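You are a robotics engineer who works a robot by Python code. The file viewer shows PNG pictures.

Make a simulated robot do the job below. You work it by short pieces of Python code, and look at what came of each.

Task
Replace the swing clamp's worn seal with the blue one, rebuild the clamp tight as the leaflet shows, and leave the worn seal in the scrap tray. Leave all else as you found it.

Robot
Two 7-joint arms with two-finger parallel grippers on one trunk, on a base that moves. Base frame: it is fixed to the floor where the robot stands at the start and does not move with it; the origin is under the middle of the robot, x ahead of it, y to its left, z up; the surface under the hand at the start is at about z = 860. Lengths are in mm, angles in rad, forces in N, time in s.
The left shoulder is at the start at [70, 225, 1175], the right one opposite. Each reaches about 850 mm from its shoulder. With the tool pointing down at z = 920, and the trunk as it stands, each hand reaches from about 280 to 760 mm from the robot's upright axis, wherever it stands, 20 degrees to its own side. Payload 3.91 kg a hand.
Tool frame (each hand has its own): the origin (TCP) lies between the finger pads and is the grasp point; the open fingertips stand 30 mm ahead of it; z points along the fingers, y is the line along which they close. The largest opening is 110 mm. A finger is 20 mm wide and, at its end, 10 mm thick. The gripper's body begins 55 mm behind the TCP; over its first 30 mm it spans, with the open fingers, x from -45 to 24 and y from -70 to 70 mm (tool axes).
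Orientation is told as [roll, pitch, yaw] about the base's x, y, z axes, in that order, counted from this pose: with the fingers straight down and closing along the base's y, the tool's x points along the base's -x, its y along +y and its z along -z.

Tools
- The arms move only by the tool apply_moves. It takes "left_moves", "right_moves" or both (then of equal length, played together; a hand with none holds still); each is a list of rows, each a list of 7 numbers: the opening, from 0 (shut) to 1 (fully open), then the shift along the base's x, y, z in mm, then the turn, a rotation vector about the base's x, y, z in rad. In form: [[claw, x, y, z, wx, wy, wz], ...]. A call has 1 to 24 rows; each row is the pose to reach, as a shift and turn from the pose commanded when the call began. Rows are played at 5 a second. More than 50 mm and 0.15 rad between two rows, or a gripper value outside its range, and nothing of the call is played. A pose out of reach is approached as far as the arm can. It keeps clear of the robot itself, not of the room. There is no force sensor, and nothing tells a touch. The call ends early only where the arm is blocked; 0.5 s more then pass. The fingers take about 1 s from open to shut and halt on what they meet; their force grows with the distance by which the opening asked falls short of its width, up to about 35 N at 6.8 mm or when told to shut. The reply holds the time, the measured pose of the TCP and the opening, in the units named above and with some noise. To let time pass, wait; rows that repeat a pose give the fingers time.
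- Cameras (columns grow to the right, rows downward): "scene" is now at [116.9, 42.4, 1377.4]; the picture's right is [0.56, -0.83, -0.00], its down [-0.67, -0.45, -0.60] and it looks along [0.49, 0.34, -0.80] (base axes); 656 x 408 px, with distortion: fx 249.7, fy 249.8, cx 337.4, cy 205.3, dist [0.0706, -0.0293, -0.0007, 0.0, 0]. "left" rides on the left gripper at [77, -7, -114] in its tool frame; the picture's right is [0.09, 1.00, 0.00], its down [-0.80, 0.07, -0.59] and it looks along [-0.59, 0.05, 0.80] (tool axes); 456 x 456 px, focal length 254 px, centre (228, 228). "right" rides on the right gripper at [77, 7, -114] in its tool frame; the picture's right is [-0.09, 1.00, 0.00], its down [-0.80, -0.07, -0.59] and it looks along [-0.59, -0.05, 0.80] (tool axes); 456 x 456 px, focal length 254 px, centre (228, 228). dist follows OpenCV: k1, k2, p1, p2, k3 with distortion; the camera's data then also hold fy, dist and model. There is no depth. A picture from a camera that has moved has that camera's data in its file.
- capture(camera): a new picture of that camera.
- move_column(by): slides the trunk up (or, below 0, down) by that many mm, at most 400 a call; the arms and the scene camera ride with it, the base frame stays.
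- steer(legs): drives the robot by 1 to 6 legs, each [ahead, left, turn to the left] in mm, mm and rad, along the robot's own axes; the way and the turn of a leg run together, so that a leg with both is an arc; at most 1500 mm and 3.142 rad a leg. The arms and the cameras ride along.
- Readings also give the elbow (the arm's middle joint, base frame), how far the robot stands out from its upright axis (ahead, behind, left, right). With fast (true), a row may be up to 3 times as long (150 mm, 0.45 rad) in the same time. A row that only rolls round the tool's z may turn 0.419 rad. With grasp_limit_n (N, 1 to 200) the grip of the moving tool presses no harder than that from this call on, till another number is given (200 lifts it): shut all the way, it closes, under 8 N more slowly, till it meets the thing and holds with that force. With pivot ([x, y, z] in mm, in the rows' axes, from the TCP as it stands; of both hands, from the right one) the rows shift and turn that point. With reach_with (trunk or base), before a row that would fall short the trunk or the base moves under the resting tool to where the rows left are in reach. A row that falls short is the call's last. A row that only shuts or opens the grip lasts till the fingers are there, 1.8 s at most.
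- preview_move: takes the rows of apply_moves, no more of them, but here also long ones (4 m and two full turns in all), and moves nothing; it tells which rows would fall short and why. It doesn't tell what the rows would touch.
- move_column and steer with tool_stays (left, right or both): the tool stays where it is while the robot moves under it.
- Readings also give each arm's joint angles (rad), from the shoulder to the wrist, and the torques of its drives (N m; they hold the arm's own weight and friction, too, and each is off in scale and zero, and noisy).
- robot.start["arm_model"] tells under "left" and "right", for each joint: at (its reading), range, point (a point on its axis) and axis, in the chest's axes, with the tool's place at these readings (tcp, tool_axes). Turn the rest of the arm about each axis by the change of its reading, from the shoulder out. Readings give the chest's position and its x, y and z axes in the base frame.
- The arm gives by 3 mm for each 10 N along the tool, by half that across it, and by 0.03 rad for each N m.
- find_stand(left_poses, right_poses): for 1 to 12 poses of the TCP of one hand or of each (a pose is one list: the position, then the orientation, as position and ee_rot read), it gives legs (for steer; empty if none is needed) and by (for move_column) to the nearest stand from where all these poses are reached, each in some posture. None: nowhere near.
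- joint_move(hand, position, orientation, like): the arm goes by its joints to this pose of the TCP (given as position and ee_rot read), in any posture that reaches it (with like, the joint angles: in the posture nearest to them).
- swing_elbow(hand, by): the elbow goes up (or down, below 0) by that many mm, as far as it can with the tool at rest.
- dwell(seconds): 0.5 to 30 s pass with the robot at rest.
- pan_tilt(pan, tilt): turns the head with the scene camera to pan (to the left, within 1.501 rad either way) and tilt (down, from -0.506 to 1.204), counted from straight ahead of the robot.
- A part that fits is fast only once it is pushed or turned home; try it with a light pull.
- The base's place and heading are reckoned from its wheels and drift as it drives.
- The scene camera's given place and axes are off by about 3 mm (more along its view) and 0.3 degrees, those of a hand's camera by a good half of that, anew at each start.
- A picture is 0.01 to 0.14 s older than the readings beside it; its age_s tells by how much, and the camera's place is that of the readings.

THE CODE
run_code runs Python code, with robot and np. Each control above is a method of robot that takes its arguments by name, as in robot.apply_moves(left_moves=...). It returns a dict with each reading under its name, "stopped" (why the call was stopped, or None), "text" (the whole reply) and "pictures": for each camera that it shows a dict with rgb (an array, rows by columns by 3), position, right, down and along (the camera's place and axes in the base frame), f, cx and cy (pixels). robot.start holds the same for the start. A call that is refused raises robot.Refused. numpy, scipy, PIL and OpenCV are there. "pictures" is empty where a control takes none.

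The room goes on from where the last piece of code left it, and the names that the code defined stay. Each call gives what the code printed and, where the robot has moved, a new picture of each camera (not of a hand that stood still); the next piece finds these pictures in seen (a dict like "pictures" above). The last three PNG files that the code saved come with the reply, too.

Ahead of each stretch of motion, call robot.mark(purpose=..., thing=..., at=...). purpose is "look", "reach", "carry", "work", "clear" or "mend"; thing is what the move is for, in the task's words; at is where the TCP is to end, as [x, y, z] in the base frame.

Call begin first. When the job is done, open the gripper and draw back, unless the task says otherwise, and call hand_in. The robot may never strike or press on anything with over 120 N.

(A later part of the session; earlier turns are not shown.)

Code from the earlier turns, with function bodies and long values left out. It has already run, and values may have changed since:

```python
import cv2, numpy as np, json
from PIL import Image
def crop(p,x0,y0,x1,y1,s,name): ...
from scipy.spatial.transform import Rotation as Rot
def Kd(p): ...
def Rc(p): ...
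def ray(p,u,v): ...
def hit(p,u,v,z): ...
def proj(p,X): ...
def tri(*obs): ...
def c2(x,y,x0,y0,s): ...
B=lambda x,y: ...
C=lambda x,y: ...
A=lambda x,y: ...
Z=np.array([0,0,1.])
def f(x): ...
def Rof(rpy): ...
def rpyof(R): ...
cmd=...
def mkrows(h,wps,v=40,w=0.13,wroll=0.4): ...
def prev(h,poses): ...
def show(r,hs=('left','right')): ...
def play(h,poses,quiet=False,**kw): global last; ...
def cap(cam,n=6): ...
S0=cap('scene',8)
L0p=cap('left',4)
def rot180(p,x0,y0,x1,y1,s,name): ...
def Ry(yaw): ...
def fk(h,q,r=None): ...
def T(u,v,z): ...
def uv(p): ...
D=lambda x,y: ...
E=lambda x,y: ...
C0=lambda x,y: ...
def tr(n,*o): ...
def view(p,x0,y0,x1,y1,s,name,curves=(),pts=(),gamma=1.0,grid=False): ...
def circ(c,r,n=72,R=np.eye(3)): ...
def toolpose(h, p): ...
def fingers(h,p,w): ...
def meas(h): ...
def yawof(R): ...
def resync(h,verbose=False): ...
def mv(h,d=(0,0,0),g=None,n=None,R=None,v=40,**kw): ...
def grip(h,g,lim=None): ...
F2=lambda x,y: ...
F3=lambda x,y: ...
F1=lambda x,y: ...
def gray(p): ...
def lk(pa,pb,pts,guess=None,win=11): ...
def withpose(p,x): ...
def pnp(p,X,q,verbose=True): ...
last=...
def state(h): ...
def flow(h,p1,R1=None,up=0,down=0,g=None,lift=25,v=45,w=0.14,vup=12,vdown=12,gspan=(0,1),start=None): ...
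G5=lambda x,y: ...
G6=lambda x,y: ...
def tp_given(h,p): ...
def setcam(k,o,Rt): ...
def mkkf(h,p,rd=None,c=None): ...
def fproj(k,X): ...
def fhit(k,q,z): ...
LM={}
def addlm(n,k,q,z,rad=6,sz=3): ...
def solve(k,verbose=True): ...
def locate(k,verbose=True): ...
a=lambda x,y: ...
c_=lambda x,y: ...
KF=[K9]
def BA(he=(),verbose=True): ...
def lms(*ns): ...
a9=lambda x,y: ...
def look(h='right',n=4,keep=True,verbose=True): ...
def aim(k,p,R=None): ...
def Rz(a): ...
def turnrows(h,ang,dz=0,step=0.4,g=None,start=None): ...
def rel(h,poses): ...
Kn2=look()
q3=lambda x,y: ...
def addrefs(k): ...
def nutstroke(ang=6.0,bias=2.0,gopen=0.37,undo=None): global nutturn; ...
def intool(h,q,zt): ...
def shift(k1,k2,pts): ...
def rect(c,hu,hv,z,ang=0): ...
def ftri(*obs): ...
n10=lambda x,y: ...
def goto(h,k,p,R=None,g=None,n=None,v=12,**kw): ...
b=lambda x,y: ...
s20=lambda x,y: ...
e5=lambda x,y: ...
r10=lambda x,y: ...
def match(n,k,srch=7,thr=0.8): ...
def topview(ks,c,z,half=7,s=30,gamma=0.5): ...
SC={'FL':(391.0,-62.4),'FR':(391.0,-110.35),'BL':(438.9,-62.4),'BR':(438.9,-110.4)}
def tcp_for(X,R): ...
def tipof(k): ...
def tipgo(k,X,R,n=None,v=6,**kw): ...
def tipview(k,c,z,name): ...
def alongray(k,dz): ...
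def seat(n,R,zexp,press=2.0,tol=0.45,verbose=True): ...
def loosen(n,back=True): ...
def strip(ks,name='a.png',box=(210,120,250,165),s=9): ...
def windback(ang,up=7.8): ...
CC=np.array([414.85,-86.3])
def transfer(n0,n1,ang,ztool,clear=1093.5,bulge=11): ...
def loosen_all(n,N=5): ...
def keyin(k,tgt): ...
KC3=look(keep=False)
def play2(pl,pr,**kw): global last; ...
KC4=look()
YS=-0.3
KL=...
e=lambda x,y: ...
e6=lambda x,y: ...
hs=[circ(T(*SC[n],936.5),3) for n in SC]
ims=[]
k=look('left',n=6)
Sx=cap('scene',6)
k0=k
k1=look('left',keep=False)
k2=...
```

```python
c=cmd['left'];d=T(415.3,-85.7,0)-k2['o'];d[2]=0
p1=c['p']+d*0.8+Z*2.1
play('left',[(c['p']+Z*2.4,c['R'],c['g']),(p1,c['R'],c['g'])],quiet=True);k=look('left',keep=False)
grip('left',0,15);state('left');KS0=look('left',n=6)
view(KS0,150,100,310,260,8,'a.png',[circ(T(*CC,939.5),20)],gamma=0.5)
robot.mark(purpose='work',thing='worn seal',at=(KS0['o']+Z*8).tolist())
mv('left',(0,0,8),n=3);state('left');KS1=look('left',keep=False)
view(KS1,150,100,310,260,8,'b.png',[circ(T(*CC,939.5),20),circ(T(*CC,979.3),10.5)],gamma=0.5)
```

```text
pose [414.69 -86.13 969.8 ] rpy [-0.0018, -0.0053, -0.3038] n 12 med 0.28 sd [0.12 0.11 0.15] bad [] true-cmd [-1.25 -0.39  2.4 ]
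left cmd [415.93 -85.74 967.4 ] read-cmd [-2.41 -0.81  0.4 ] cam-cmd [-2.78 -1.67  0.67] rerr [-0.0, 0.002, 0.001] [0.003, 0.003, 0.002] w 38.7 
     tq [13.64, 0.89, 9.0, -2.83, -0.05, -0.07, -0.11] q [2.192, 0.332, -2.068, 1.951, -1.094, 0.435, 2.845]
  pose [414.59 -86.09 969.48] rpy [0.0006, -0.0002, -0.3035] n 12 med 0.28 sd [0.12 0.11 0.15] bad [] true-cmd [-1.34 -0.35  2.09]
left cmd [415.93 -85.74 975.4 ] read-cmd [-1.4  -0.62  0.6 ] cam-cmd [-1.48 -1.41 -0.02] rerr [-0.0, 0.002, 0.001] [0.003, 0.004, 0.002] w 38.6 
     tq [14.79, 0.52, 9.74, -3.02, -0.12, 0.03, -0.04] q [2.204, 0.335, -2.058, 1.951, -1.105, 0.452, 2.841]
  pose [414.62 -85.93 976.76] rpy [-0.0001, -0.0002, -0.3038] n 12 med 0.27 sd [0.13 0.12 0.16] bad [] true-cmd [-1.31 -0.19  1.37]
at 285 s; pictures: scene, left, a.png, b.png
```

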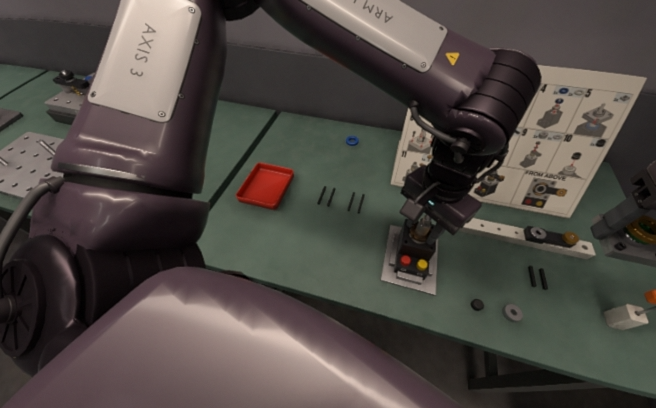

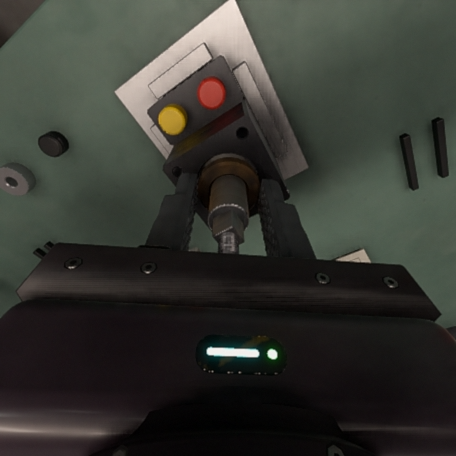

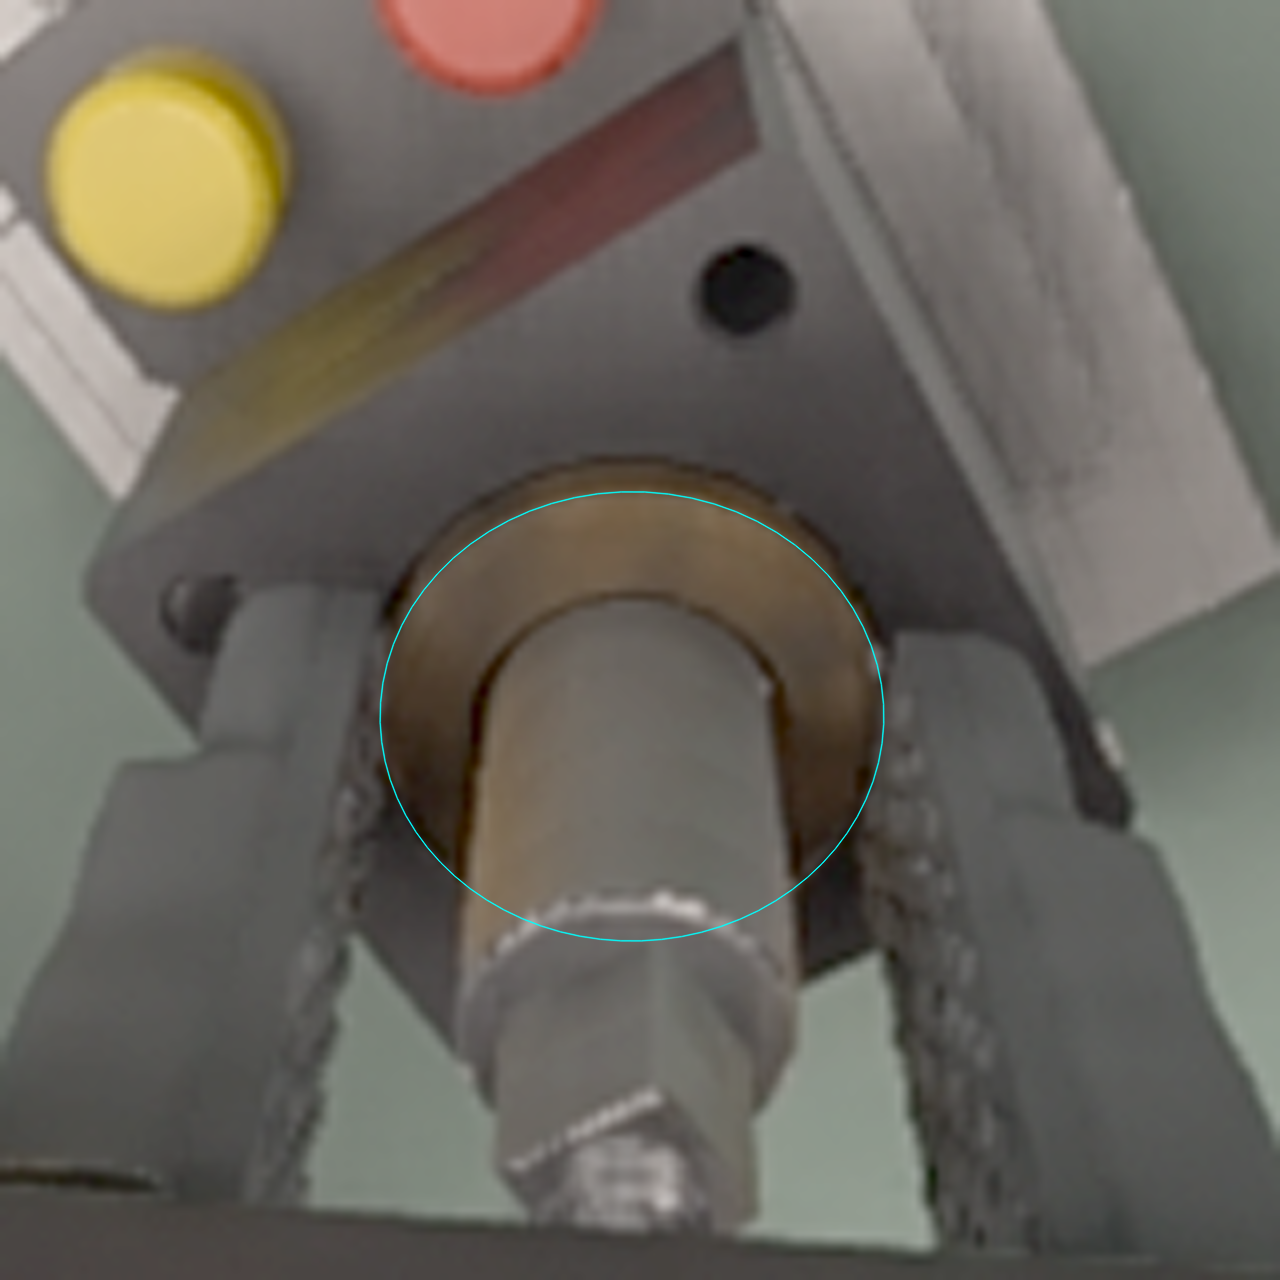

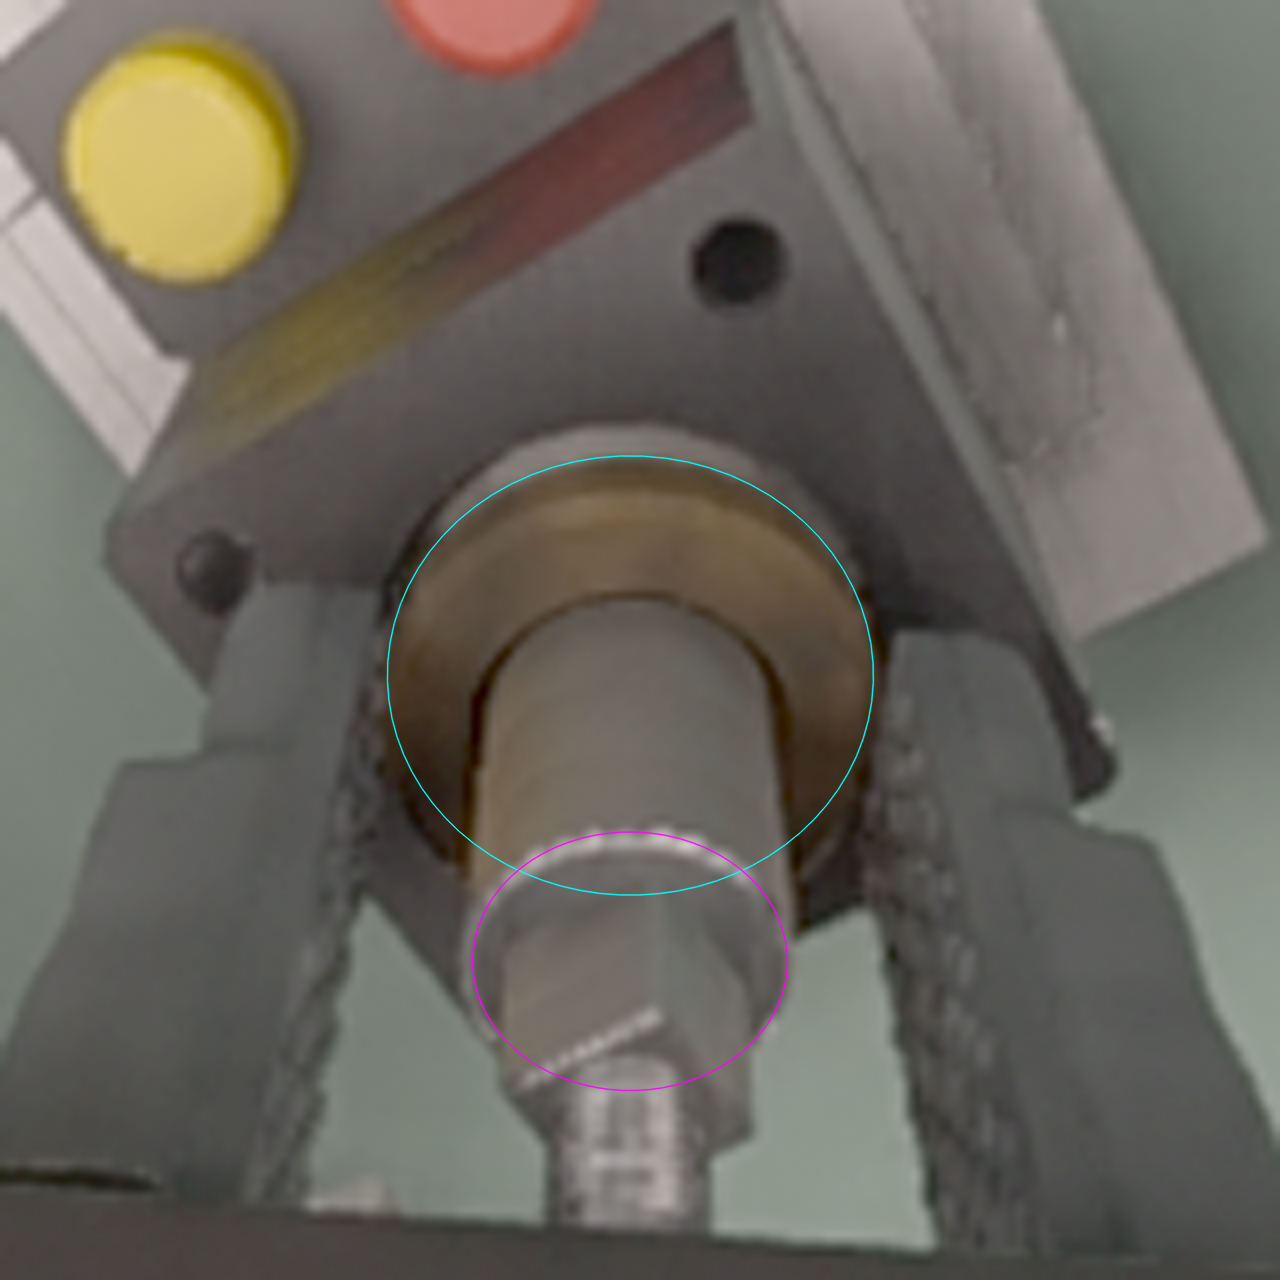

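```python
robot.mark(purpose='carry',thing='worn seal',at=T(*CC,1070).tolist())
mv('left',(0,0,42),v=8);k=look('left',keep=False)
e_=T(414.7,-86.1,0)-k['o'];e_[2]=0
mv('left',uv(e_)*0.7+[0,0,1070-k['o'][2]],v=12);state('left');KS2=look('left',n=6);addrefs(KS2)
view(KS2,150,80,310,240,8,'a.png',gamma=0.5)
view(L0p,280,0,420,120,7,'b.png',gamma=0.7);view(S0,220,150,310,220,11,'c.png',gamma=0.7)
for yw in(-0.3,0.2,0.6,1.0):
  for P_ in([382,457,905.],[410,440,905.]):
    r=robot.preview_move(left_moves=rel('left',flow('left',P_,R1=Ry(yw),down=15,lift=5)));print(yw,P_,r['text'])
```

```text
pose [ 415.06  -86.   1019.83] rpy [0.0005, -0.0004, -0.3046] n 14 med 0.25 sd [0.18 0.15 0.18] bad [] true-cmd [-0.88 -0.27  2.43]
left cmd [ 415.68  -85.81 1067.57] read-cmd [-3.08  1.25 -1.87] cam-cmd [-2.71  0.81  0.07] rerr [-0.001, -0.0, 0.001] [0.004, 0.002, -0.001] w 38.6 
     tq [12.4, 0.69, 8.66, -3.83, 0.0, -0.07, 0.02] q [2.388, 0.356, -1.983, 1.906, -1.216, 0.677, 2.779]
  pose [ 413.23  -84.18 1069.23] rpy [0.0009, -0.0026, -0.304] n 19 med 0.26 sd [0.23 0.18 0.19] bad [] true-cmd [-2.45  1.63  1.65]
-0.3 [382, 457, 905.0] left hand would fall short: row 9, 10, 11, 12, 13, 14, 15, 16 (row 9: joint 3, 5 at its end (1 is at the shoulder); short by 26.0 mm and 0.0 rad; another posture of the arm reaches the last pose; with reach_with the robot looks for a place from which the rows are in reach)
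-0.3 [410, 440, 905.0] left hand would fall short: row 9, 10, 11, 12 (row 9: joint 3, 5 at its end (1 is at the shoulder); short by 8.0 mm and 0.0 rad; another posture of the arm reaches the last pose; with reach_with the robot looks for a place from which the rows are in reach)
0.2 [382, 457, 905.0] left hand would fall short: row 9, 10, 11, 12, 13, 14, 15, 16 (row 9: joint 3, 5 at its end (1 is at the shoulder); short by 26.0 mm and 0.035 rad; another posture of the arm reaches the last pose; with reach_with the robot looks for a place from which the rows are in reach)
0.2 [410, 440, 905.0] left hand would fall short: row 9, 10, 11, 12 (row 9: joint 3, 5 at its end (1 is at the shoulder); short by 8.0 mm and 0.0 rad; another posture of the arm reaches the last pose; with reach_with the robot looks for a place from which the rows are in reach)
0.6 [382, 457, 905.0] left hand would fall short: row 9, 10, 11, 12, 13, 14, 15, 16 (row 9: joint 3, 5 at its end (1 is at the shoulder); short by 26.0 mm and 0.052 rad; another posture of the arm reaches the last pose; with reach_with the robot looks for a place from which the rows are in reach)
0.6 [410, 440, 905.0] left hand would fall short: row 9, 10, 11, 12 (row 9: joint 3, 5 at its end (1 is at the shoulder); short by 8.0 mm and 0.017 rad; another posture of the arm reaches the last pose; with reach_with the robot looks for a place from which the rows are in reach)
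1.0 [382, 457, 905.0] left hand would fall short: row 9, 10, 11, 12, 13, 14, 15, 16 (row 9: joint 3, 5 at its end (1 is at the shoulder); short by 26.0 mm and 0.07 rad; another posture of the arm reaches the last pose; with reach_with the robot looks for a place from which the rows are in reach)
1.0 [410, 440, 905.0] left hand would fall short: row 9, 10, 11, 12 (row 9: joint 3, 5 at its end (1 is at the shoulder); short by 8.0 mm and 0.017 rad; another posture of the arm reaches the last pose; with reach_with the robot looks for a place from which the rows are in reach)
at 288 s; pictures: scene, left, a.png, b.png, c.png
```

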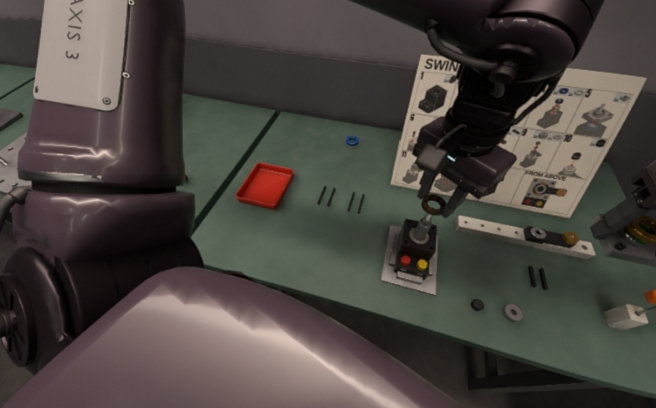

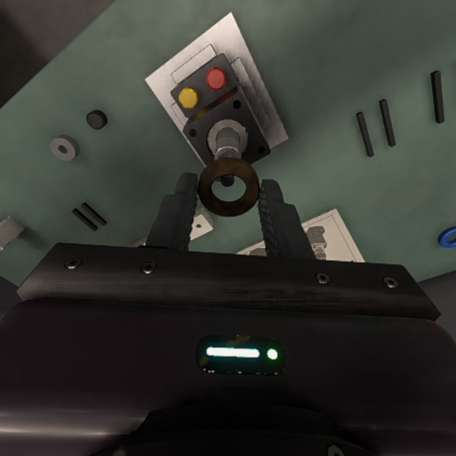

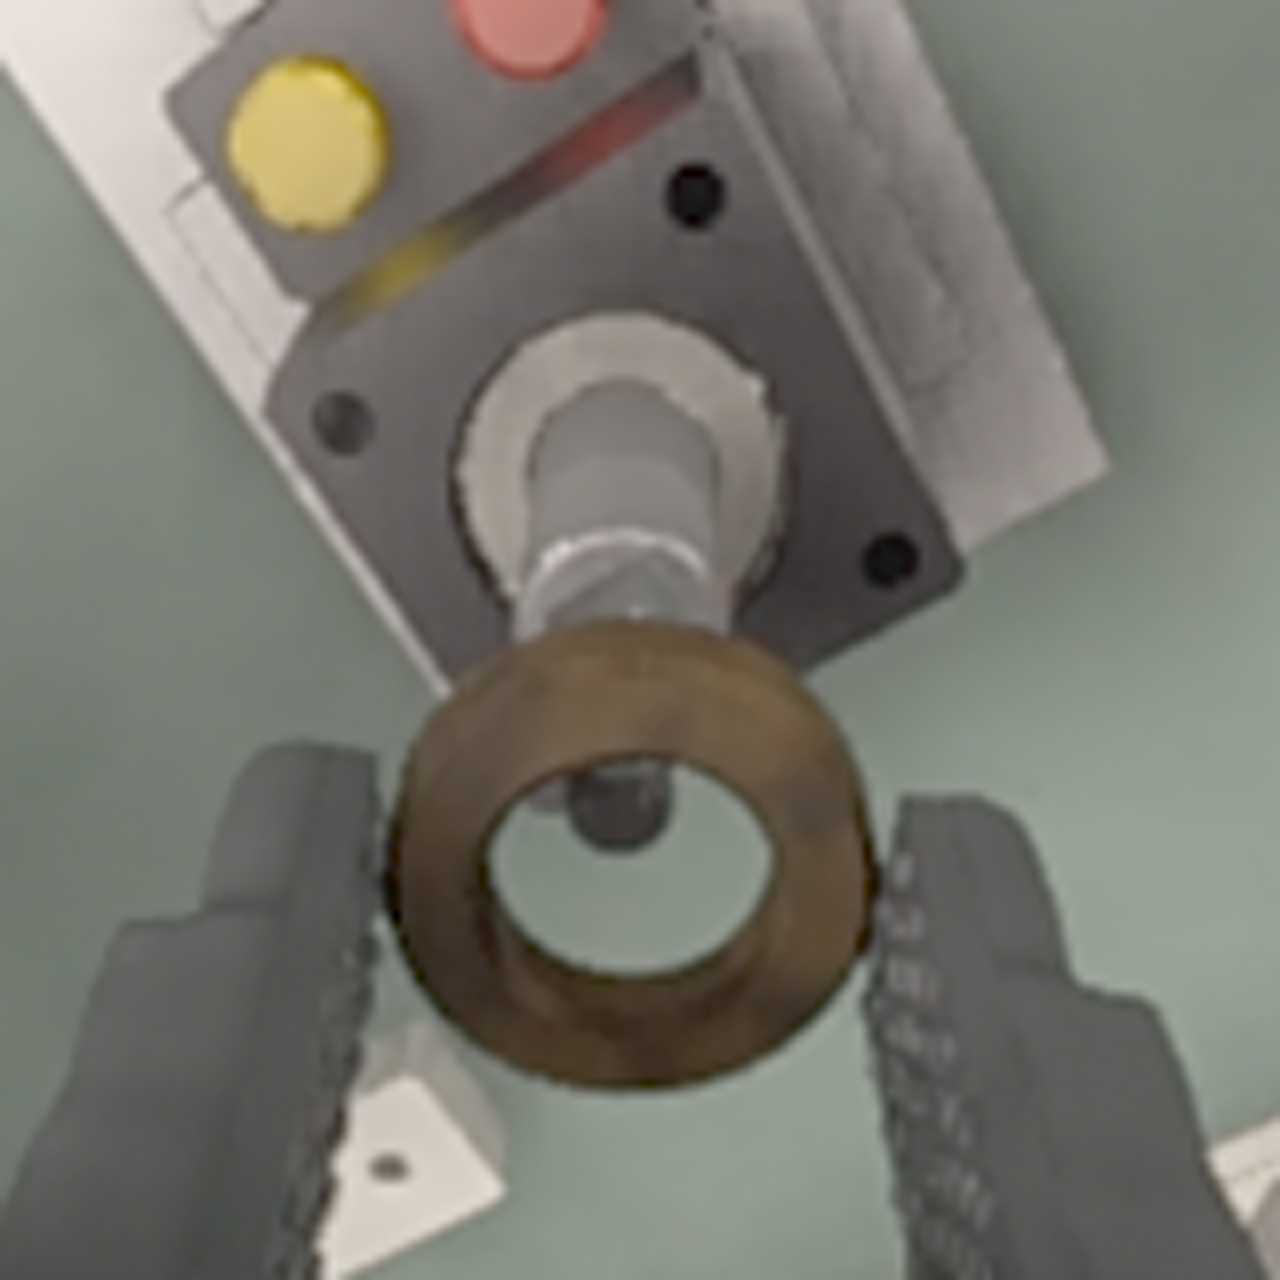

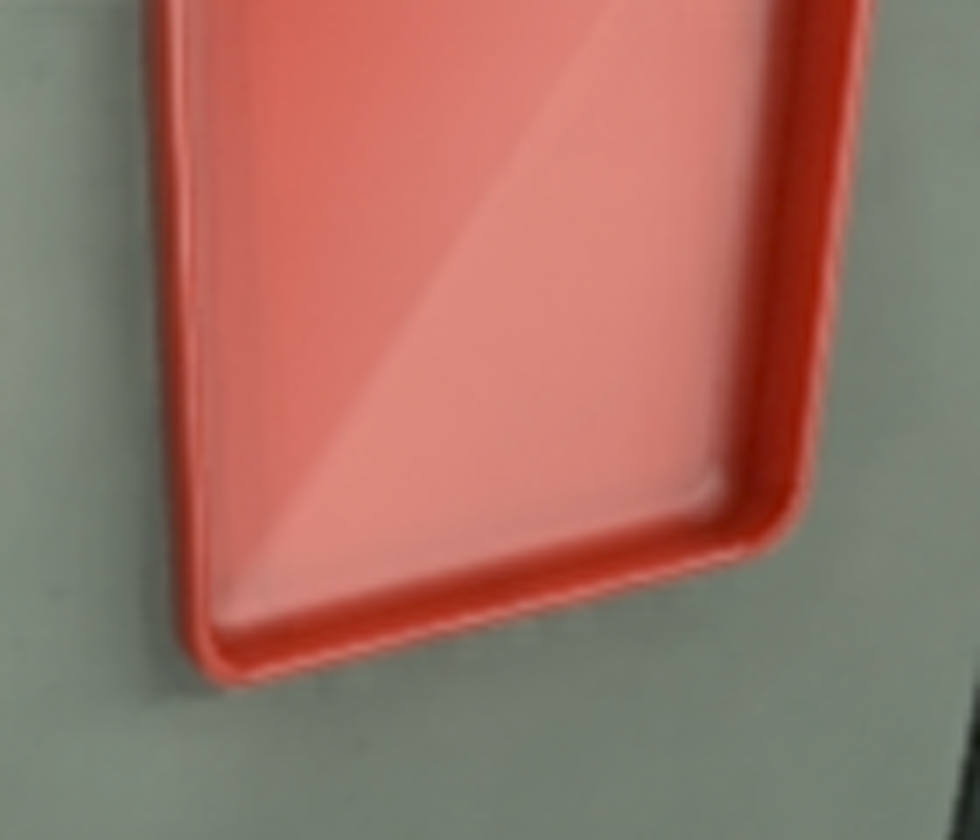

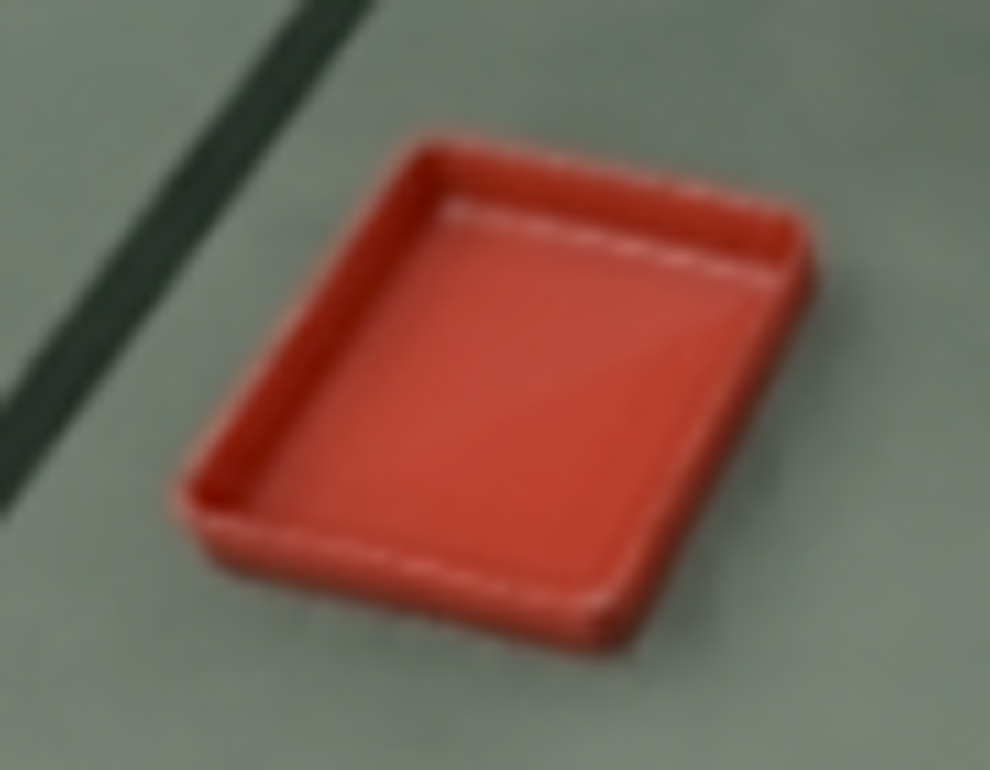

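```python
a=lambda x,y:(L0p,*c2(x,y,280,0,7));b=lambda x,y:(S0,*c2(x,y,220,150,11))
tr('rim far right',a(205,690),b(820,205));tr('rim far left',a(805,540),b(420,128))
for q in((420,128),(820,205),(620,625),(165,500)): print(uv(hit(*b(*q),882)),hit(*b(*q),882))
def lean(yw,ang,dirv): 
    d=np.array(dirv,float);d/=np.linalg.norm(d);return Rot.from_rotvec(np.cross([0,0,-1.],d)*ang).as_matrix()@Ry(yw)
for P_ in([385,440,900.],[400,430,900.]):
  for ang in(0,0.12,0.25):
   for lf in (5,-40):
    r=robot.preview_move(left_moves=rel('left',flow('left',P_,R1=lean(YS,ang,[0.8,0.6,0]),down=25,lift=(5,lf*3 if lf<0 else 5))));print(P_,ang,lf,r['text'][:130])
```

```text
rim far right [560.79 248.44 893.38] [453.7  412.75 893.38] [-0.4  0.2 -0.2 -0. ]
rim far left [561.37 355.75 890.52] [420.38 514.76 890.52] [ 0. -0.  0.  0.]
[569.02 361.95 882.  ] [425.68 523.06 882.  ]
[571.17 253.7  882.  ] [461.89 421.02 882.  ]
[436.14 248.24 882.  ] [335.49 373.22 882.  ]
[441.35 362.57 882.  ] [304.34 483.34 882.  ]
[385, 440, 900.0] 0 5 left hand would fall short: row 9, 10, 11, 12, 13, 14, 15, 16 (row 9: joint 3, 5 at its end (1 is at the shoulder); short by 35.0 
[385, 440, 900.0] 0 -40 left hand would fall short: row 10, 11, 12, 13, 14 (row 10: joint 3, 5 at its end (1 is at the shoulder); short by 15.0 mm and 0.0
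[385, 440, 900.0] 0.12 5 left hand would fall short: row 9, 10, 11, 12, 13, 14, 15, 16 (row 9: joint 3, 5 at its end (1 is at the shoulder); short by 34.0 
[385, 440, 900.0] 0.12 -40 left hand would fall short: row 10, 11, 12, 13, 14 (row 10: joint 3, 5 at its end (1 is at the shoulder); short by 21.0 mm and 0.0
[385, 440, 900.0] 0.25 5 left hand would fall short: row 9, 10, 11, 12, 13, 14, 15, 16 (row 9: joint 3, 5 at its end (1 is at the shoulder); short by 34.0 
[385, 440, 900.0] 0.25 -40 left hand would fall short: row 10, 11, 12, 13, 14, 15 (row 10: joint 3, 5 at its end (1 is at the shoulder); short by 23.0 mm and
[400, 430, 900.0] 0 5 left hand would fall short: row 9, 10, 11, 12, 13 (row 9: joint 3, 5 at its end (1 is at the shoulder); short by 10.0 mm and 0.0 r
[400, 430, 900.0] 0 -40 every row is in reach
[400, 430, 900.0] 0.12 5 left hand would fall short: row 9, 10, 11, 12, 13 (row 9: joint 3, 5 at its end (1 is at the shoulder); short by 10.0 mm and 0.0 r
[400, 430, 900.0] 0.12 -40 every row is in reach
[400, 430, 900.0] 0.25 5 left hand would fall short: row 9, 10, 11, 12, 13, 14 (row 9: joint 3, 5 at its end (1 is at the shoulder); short by 10.0 mm and 0
[400, 430, 900.0] 0.25 -40 left hand would fall short: row 11, 12 (row 11: joint 3, 5 at its end (1 is at the shoulder); short by 10.0 mm and 0.0 rad; anothe
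at 288 s; pictures: scene
```

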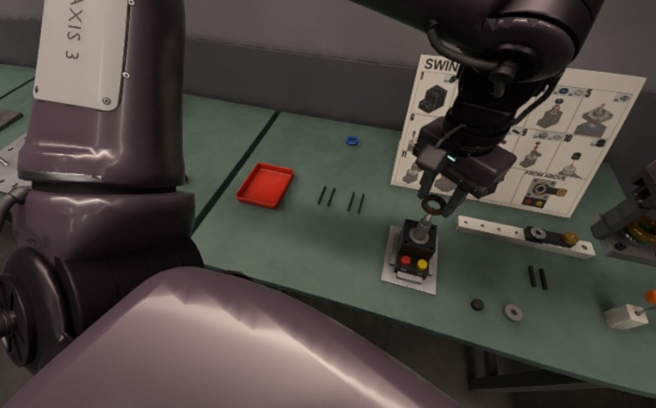

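```python
import inspect
print(state('left')); print(state('right'))
```

```text
left cmd [ 415.68  -85.81 1067.57] read-cmd [-3.08  1.25 -1.87] cam-cmd [-2.71  0.81  0.07] rerr [-0.001, -0.0, 0.001] [0.004, 0.002, -0.001] w 38.6 
     tq [12.4, 0.69, 8.66, -3.83, 0.0, -0.07, 0.02] q [2.388, 0.356, -1.983, 1.906, -1.216, 0.677, 2.779]
(array([ 418.68,   49.71, 1067.64]), array([[-0.95,  0.3 ,  0.  ],
       [ 0.3 ,  0.95, -0.  ],
       [-0.  , -0.  , -1.  ]]))
right cmd [ 405. -335. 1085.] read-cmd [ 0.67 -2.61 -1.8 ] cam-cmd [ 0.04 -2.39 -0.06] rerr [0.002, 0.0, 0.006] [0.003, 0.003, 0.005] w 64.0 
     tq [14.83, -1.24, 7.1, -5.79, 0.17, -0.07, 0.04] q [2.489, 0.532, -2.292, 1.733, -1.285, 0.717, -0.871]
(array([ 490.83, -192.29, 1084.94]), array([[ 0.95,  0.32, -0.  ],
       [ 0.32, -0.95,  0.  ],
       [-0.  , -0.01, -1.  ]]))
at 288 s; pictures: none, as the robot has not moved
```

```python
ps=cap('scene',4);pl_=cap('left',4)
Image.fromarray(ps['rgb']).resize((1312,816),Image.BICUBIC).save('s.png')
Image.fromarray(pl_['rgb']).resize((912,912),Image.BICUBIC).save('l.png')
P=flow('left',[400,430,900.],R1=Ry(YS),down=25,lift=(5,-120))
for p,R,g in P: print(uv(p),g)
prev('left',P)
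```

```text
[ 422.31  -61.36 1061.18] 0.0
[ 429.39  -35.22 1052.83] 0.0
[ 437.35   -5.85 1043.06] 0.0
[ 446.32   27.28 1031.72] 0.0
[ 456.18   63.64 1018.97] 0.0
[ 466.52  101.8  1005.23] 0.0
[476.83 139.84 991.13] 0.0
[486.58 175.83 977.31] 0.0
[495.39 208.36 964.23] 0.0
[503.11 236.86 952.  ] 0.0
[509.84 261.69 940.11] 0.0
[515.28 281.76 925.  ] 0.0
[515.28 281.76 916.67] 0.0
[515.28 281.76 908.33] 0.0
[515.28 281.76 900.  ] 0.0
every row is in reach
at 288 s; pictures: scene, s.png, l.png
```

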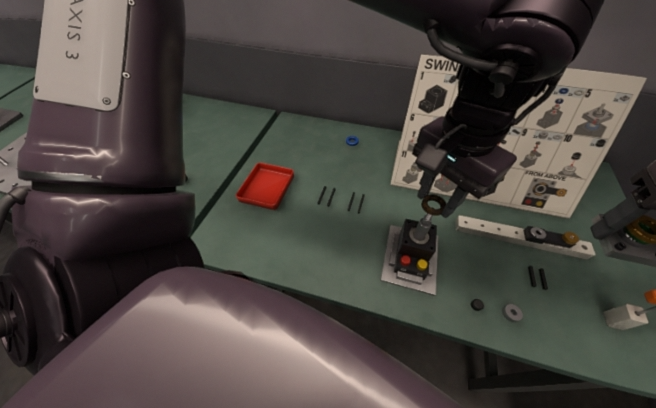

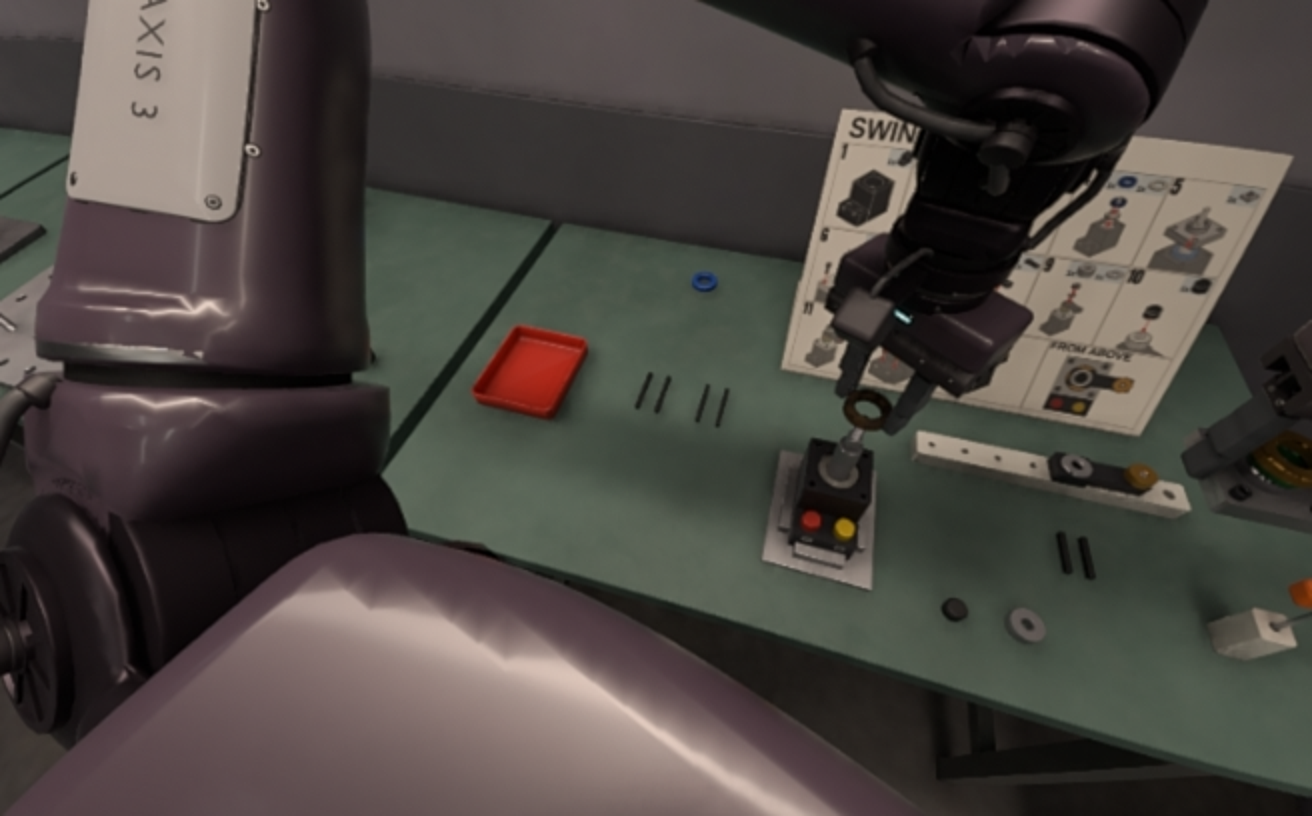

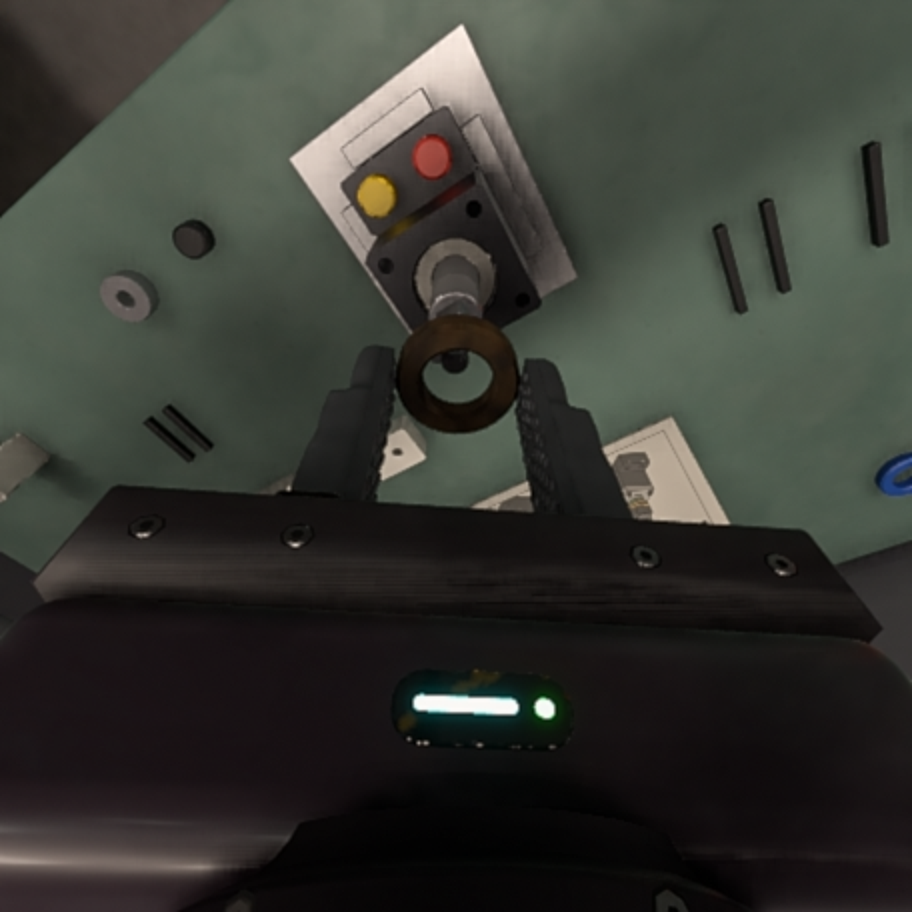

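```python
for tg,lf in [((505,298,902),(25,-130)),((515,298,902),(25,-130)),((525,298,902),(25,-130))]:
    P=flow('left',T(*tg),R1=Ry(YS),down=25,lift=lf)
    print([np.round(uv(p)).tolist() for p,R,g in P])
    prev('left',P)
view(ps,220,150,310,225,10,'a.png',pts=[T(505,298,862)],curves=[circ((505,298),20,862)] if False else [])
```

```text
[[421.0, -61.0, 1067.0], [428.0, -33.0, 1060.0], [435.0, -3.0, 1050.0], [443.0, 32.0, 1038.0], [452.0, 70.0, 1024.0], [461.0, 109.0, 1009.0], [470.0, 148.0, 994.0], [479.0, 186.0, 979.0], [487.0, 219.0, 965.0], [494.0, 249.0, 952.0], [500.0, 275.0, 940.0], [505.0, 298.0, 927.0], [505.0, 298.0, 919.0], [505.0, 298.0, 910.0], [505.0, 298.0, 902.0]]
left hand would fall short: row 10, 11, 12, 13, 14 (row 10: joint 3, 5 at its end (1 is at the shoulder); short by 15.0 mm and 0.0 rad; another posture of the arm reaches the last pose; with reach_with the robot looks for a place from which the rows are in reach)
[[422.0, -61.0, 1067.0], [429.0, -33.0, 1060.0], [437.0, -3.0, 1050.0], [446.0, 32.0, 1038.0], [456.0, 70.0, 1024.0], [466.0, 109.0, 1009.0], [476.0, 148.0, 994.0], [486.0, 186.0, 979.0], [495.0, 219.0, 965.0], [502.0, 249.0, 952.0], [509.0, 275.0, 940.0], [515.0, 298.0, 927.0], [515.0, 298.0, 919.0], [515.0, 298.0, 910.0], [515.0, 298.0, 902.0]]
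left hand would fall short: row 11, 12, 13 (row 11: joint 3, 5 at its end (1 is at the shoulder); short by 28.0 mm and 0.0 rad; another posture of the arm reaches the last pose; with reach_with the robot looks for a place from which the rows are in reach)
[[423.0, -61.0, 1067.0], [431.0, -33.0, 1060.0], [439.0, -3.0, 1050.0], [449.0, 32.0, 1038.0], [460.0, 70.0, 1024.0], [471.0, 109.0, 1009.0], [482.0, 148.0, 994.0], [493.0, 186.0, 979.0], [503.0, 219.0, 965.0], [511.0, 249.0, 952.0], [518.0, 275.0, 940.0], [525.0, 298.0, 927.0], [525.0, 298.0, 919.0], [525.0, 298.0, 910.0], [525.0, 298.0, 902.0]]
every row is in reach
at 288 s; pictures: scene, a.png
```

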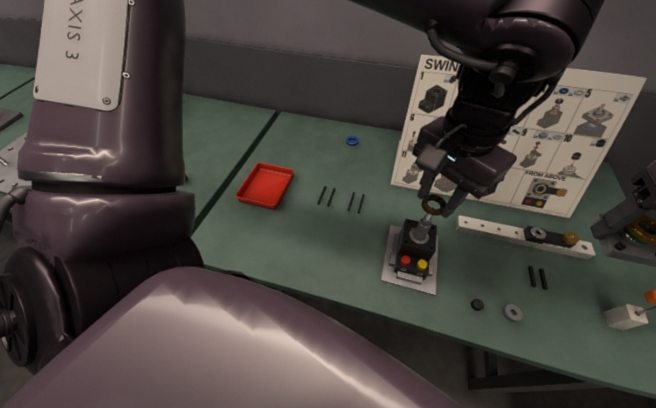

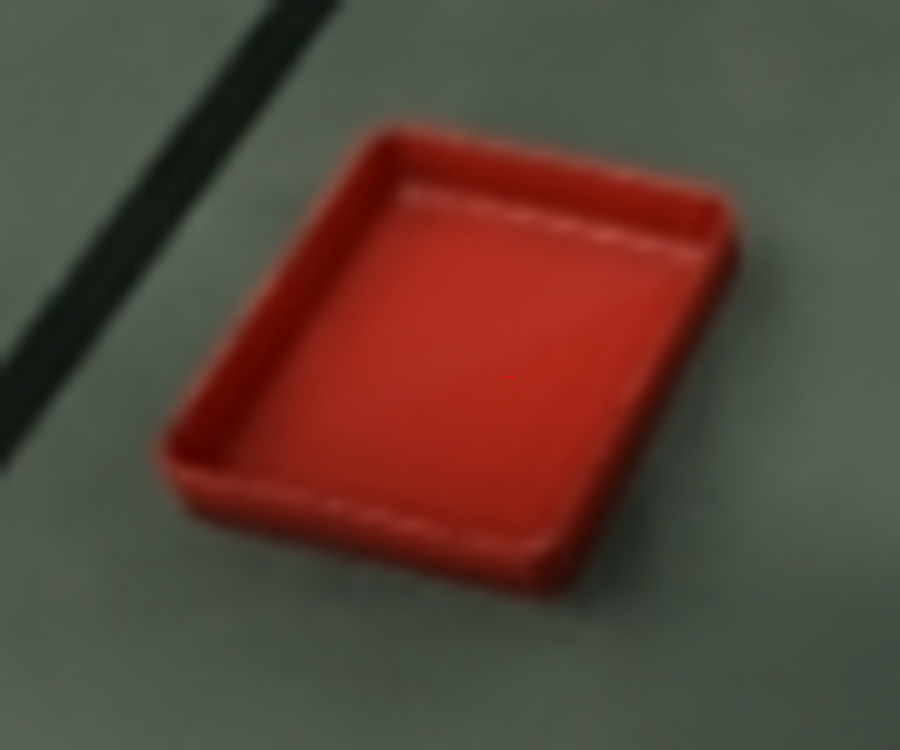

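```python
def pv(h,P):
    r=robot.preview_move(**{h+'_moves':rel(h,P)});return r['text'][:150]
for yw in(-0.3,0.0,0.3):
  for tg in [(505,290,902),(512,290,902),(518,294,902),(520,300,902)]:
    P=flow('left',T(*tg),R1=Ry(yw),down=25,lift=(25,-130))
    print(yw,tg,pv('left',P))
```

```text
-0.3 (505, 290, 902) left hand would fall short: row 11, 12, 13 (row 11: joint 3, 5 at its end (1 is at the shoulder); short by 29.0 mm and 0.0 rad; another posture of the
-0.3 (512, 290, 902) left hand would fall short: row 11, 12 (row 11: joint 3, 5 at its end (1 is at the shoulder); short by 10.0 mm and 0.0 rad; another posture of the arm
-0.3 (518, 294, 902) left hand would fall short: row 11, 12 (row 11: joint 3, 5 at its end (1 is at the shoulder); short by 9.0 mm and 0.0 rad; another posture of the arm 
-0.3 (520, 300, 902) left hand would fall short: row 11, 12 (row 11: joint 3, 5 at its end (1 is at the shoulder); short by 20.0 mm and 0.0 rad; another posture of the arm
0.0 (505, 290, 902) left hand would fall short: row 11, 12, 13 (row 11: joint 3, 5 at its end (1 is at the shoulder); short by 29.0 mm and 0.017 rad; another posture of t
0.0 (512, 290, 902) left hand would fall short: row 11, 12 (row 11: joint 3, 5 at its end (1 is at the shoulder); short by 10.0 mm and 0.0 rad; another posture of the arm
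0.0 (518, 294, 902) left hand would fall short: row 11, 12 (row 11: joint 3, 5 at its end (1 is at the shoulder); short by 9.0 mm and 0.0 rad; another posture of the arm 
0.0 (520, 300, 902) left hand would fall short: row 11, 12 (row 11: joint 3, 5 at its end (1 is at the shoulder); short by 20.0 mm and 0.017 rad; another posture of the a
0.3 (505, 290, 902) left hand would fall short: row 11, 12, 13 (row 11: joint 3, 5 at its end (1 is at the shoulder); short by 29.0 mm and 0.035 rad; another posture of t
0.3 (512, 290, 902) left hand would fall short: row 11, 12 (row 11: joint 3, 5 at its end (1 is at the shoulder); short by 10.0 mm and 0.017 rad; another posture of the a
0.3 (518, 294, 902) left hand would fall short: row 11, 12 (row 11: joint 3, 5 at its end (1 is at the shoulder); short by 9.0 mm and 0.017 rad; another posture of the ar
0.3 (520, 300, 902) left hand would fall short: row 11, 12 (row 11: joint 3, 5 at its end (1 is at the shoulder); short by 20.0 mm and 0.035 rad; another posture of the a
at 288 s; pictures: scene
```

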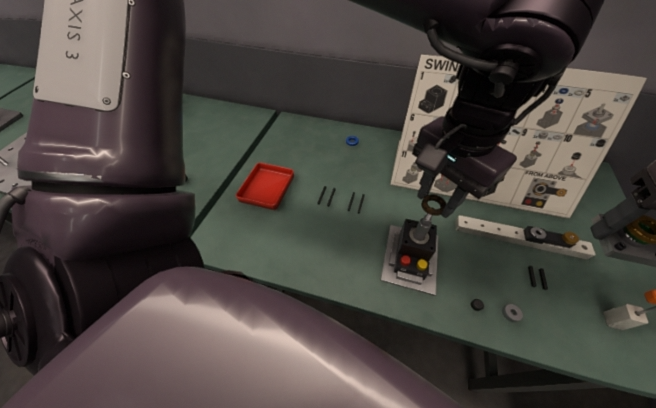

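```python
for yw,tg in [(0.2,(525,300,902)),(0.2,(528,302,902)),(0.2,(523,297,902))]:
    P=flow('left',T(*tg),R1=Ry(yw),down=25,lift=(25,-130))
    print(yw,tg,pv('left',P))
    st=dict(p=P[-1][0],R=P[-1][1],g=0.46)
    P2=flow('left',[668,359,940.],R1=Ry(YS),up=30,lift=(10,10),start=st,v=70,vup=15)
    print([np.round(uv(p)).tolist() for p,R,g in P2])
    print(pv('left',(P+P2)[:24]), len(P),len(P2))
```

```text
0.2 (525, 300, 902) every row is in reach
[[525.0, 300.0, 917.0], [525.0, 300.0, 932.0], [553.0, 278.0, 941.0], [591.0, 250.0, 945.0], [635.0, 215.0, 946.0], [680.0, 181.0, 947.0], [718.0, 152.0, 945.0], [747.0, 130.0, 940.0]]
left hand would fall short: row 17, 23 (row 17: joint 3, 5 at its end (1 is at the shoulder); short by 6.0 mm and 0.0 rad; another posture of the arm  15 8
0.2 (528, 302, 902) every row is in reach
[[528.0, 302.0, 917.0], [528.0, 302.0, 932.0], [556.0, 280.0, 941.0], [593.0, 251.0, 945.0], [637.0, 216.0, 946.0], [681.0, 182.0, 947.0], [718.0, 153.0, 945.0], [747.0, 130.0, 940.0]]
left hand would fall short: row 17, 23 (row 17: joint 3, 5 at its end (1 is at the shoulder); short by 4.0 mm and 0.0 rad; another posture of the arm  15 8
0.2 (523, 297, 902) every row is in reach
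[[523.0, 297.0, 917.0], [523.0, 297.0, 932.0], [551.0, 276.0, 941.0], [589.0, 248.0, 945.0], [634.0, 214.0, 946.0], [680.0, 180.0, 947.0], [718.0, 152.0, 945.0], [747.0, 130.0, 940.0]]
left hand would fall short: row 17, 23 (row 17: joint 3, 5 at its end (1 is at the shoulder); short by 6.0 mm and 0.0 rad; another posture of the arm  15 8
at 288 s; pictures: scene
```

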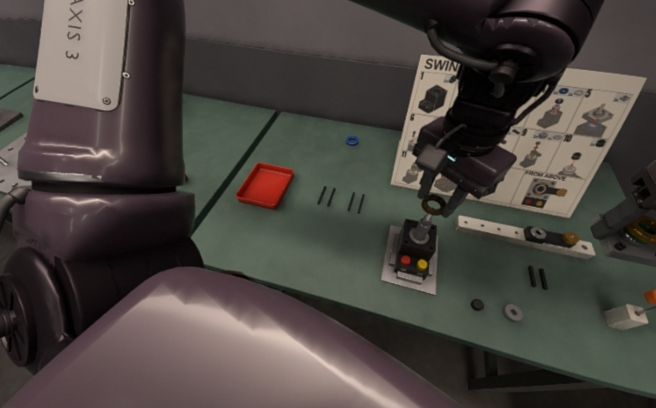

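```python
def pv(h,P,n=420):
    r=robot.preview_move(**{h+'_moves':rel(h,P)});return r['text'][:n]
def L(u,v,z,yw,g=0.46): return (T(u,v,z),Ry(yw),g)
base=[L(435,-3,1050,-.2),L(482,148,994,0),L(511,249,950,.15),L(524,297,925,.2),L(524,297,902,.2)]
for ex in [[L(526,292,916,.2),L(530,283,932,.2),L(560,262,942,.15),L(650,200,945,0),L(720,150,935,-.2),L(747,130,915,-.3),L(747,130,892,-.3)],
           [L(526,292,916,.2),L(530,283,932,.2),L(560,262,942,.15),L(650,200,945,0),L(720,150,935,-.2),L(747,130,940,-.3),L(747,130,892,-.3)]]:
    print(pv('left',base+ex))
print(uv(np.array([668,359,868.])))
print({k:last[k] for k in last if 'chest' in k or 'trunk' in k or 'column' in k})
```

```text
every row is in reach
left hand would fall short: row 11 (row 11: joint 3 at its end (1 is at the shoulder); short by 5.0 mm and 0.017 rad; another posture of the arm reaches the last pose; with reach_with the robot looks for a place from which the rows are in reach)
[747.17 129.79 868.  ]
{'trunk travel left (down, up)': [-670.0, 270.0], 'chest position': [4.9, -0.7, 1175.3], 'chest axes': [[1.0, 0.0, -0.0043], [0.0, 1.0, 0.0007], [0.0043, -0.0007, 1.0]]}
at 288 s; pictures: scene
```

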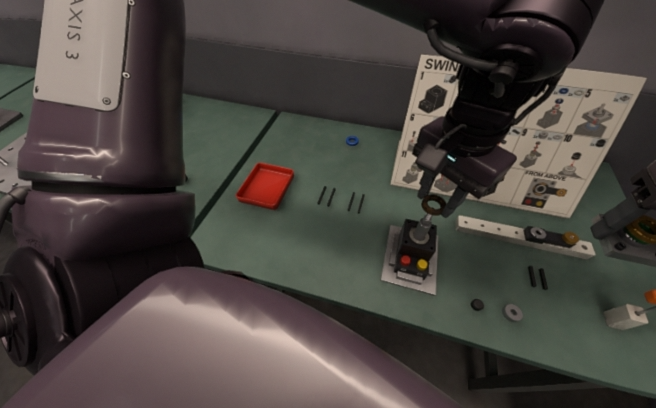

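```python
P=flow('left',T(524,297,925),R1=Ry(0.2),lift=(25,-130))
print([np.round(uv(p)).tolist() for p,R,g in P]);print(pv('left',P))
robot.mark(purpose='carry',thing='worn seal',at=T(524,297,900).tolist())
r=play('left',P);state('left')
k=look('left',keep=False)
view(k,0,0,456,300,3,'a.png',curves=[circ(T(524,297,862),20)])
```

```text
[[423.0, -61.0, 1067.0], [431.0, -33.0, 1060.0], [439.0, -3.0, 1050.0], [449.0, 32.0, 1038.0], [460.0, 69.0, 1024.0], [471.0, 109.0, 1009.0], [482.0, 148.0, 994.0], [492.0, 185.0, 978.0], [502.0, 219.0, 964.0], [510.0, 249.0, 951.0], [518.0, 275.0, 939.0], [524.0, 297.0, 925.0]]
every row is in reach
left pos [402.  450.4 923.4] rot [0.003, 0.0, 0.196] w 38.6 err [-1.46  3.18 -1.6 ] 
   q [2.496, 1.396, -2.552, 1.826, -1.473, 0.115, 2.131] tq [10.19, -11.18, 12.02, -0.49, -0.09, -0.14, 0.09]
left cmd [524. 297. 925.] read-cmd [-0.38  3.48 -1.6 ] cam-cmd [-1.51  2.11 -1.69] rerr [0.003, 0.001, -0.004] [0.003, 0.005, -0.003] w 38.6 
     tq [10.19, -11.18, 12.02, -0.49, -0.09, -0.14, 0.09] q [2.496, 1.396, -2.552, 1.826, -1.473, 0.115, 2.131]
  pose [522.98 299.87 923.51] rpy [0.0039, 0.0021, 0.1963] n 0 med 9.00 sd [0.78 0.78 0.78] bad [] true-cmd [-1.02  2.87 -1.49]
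at 291 s; pictures: scene, left, a.png
```

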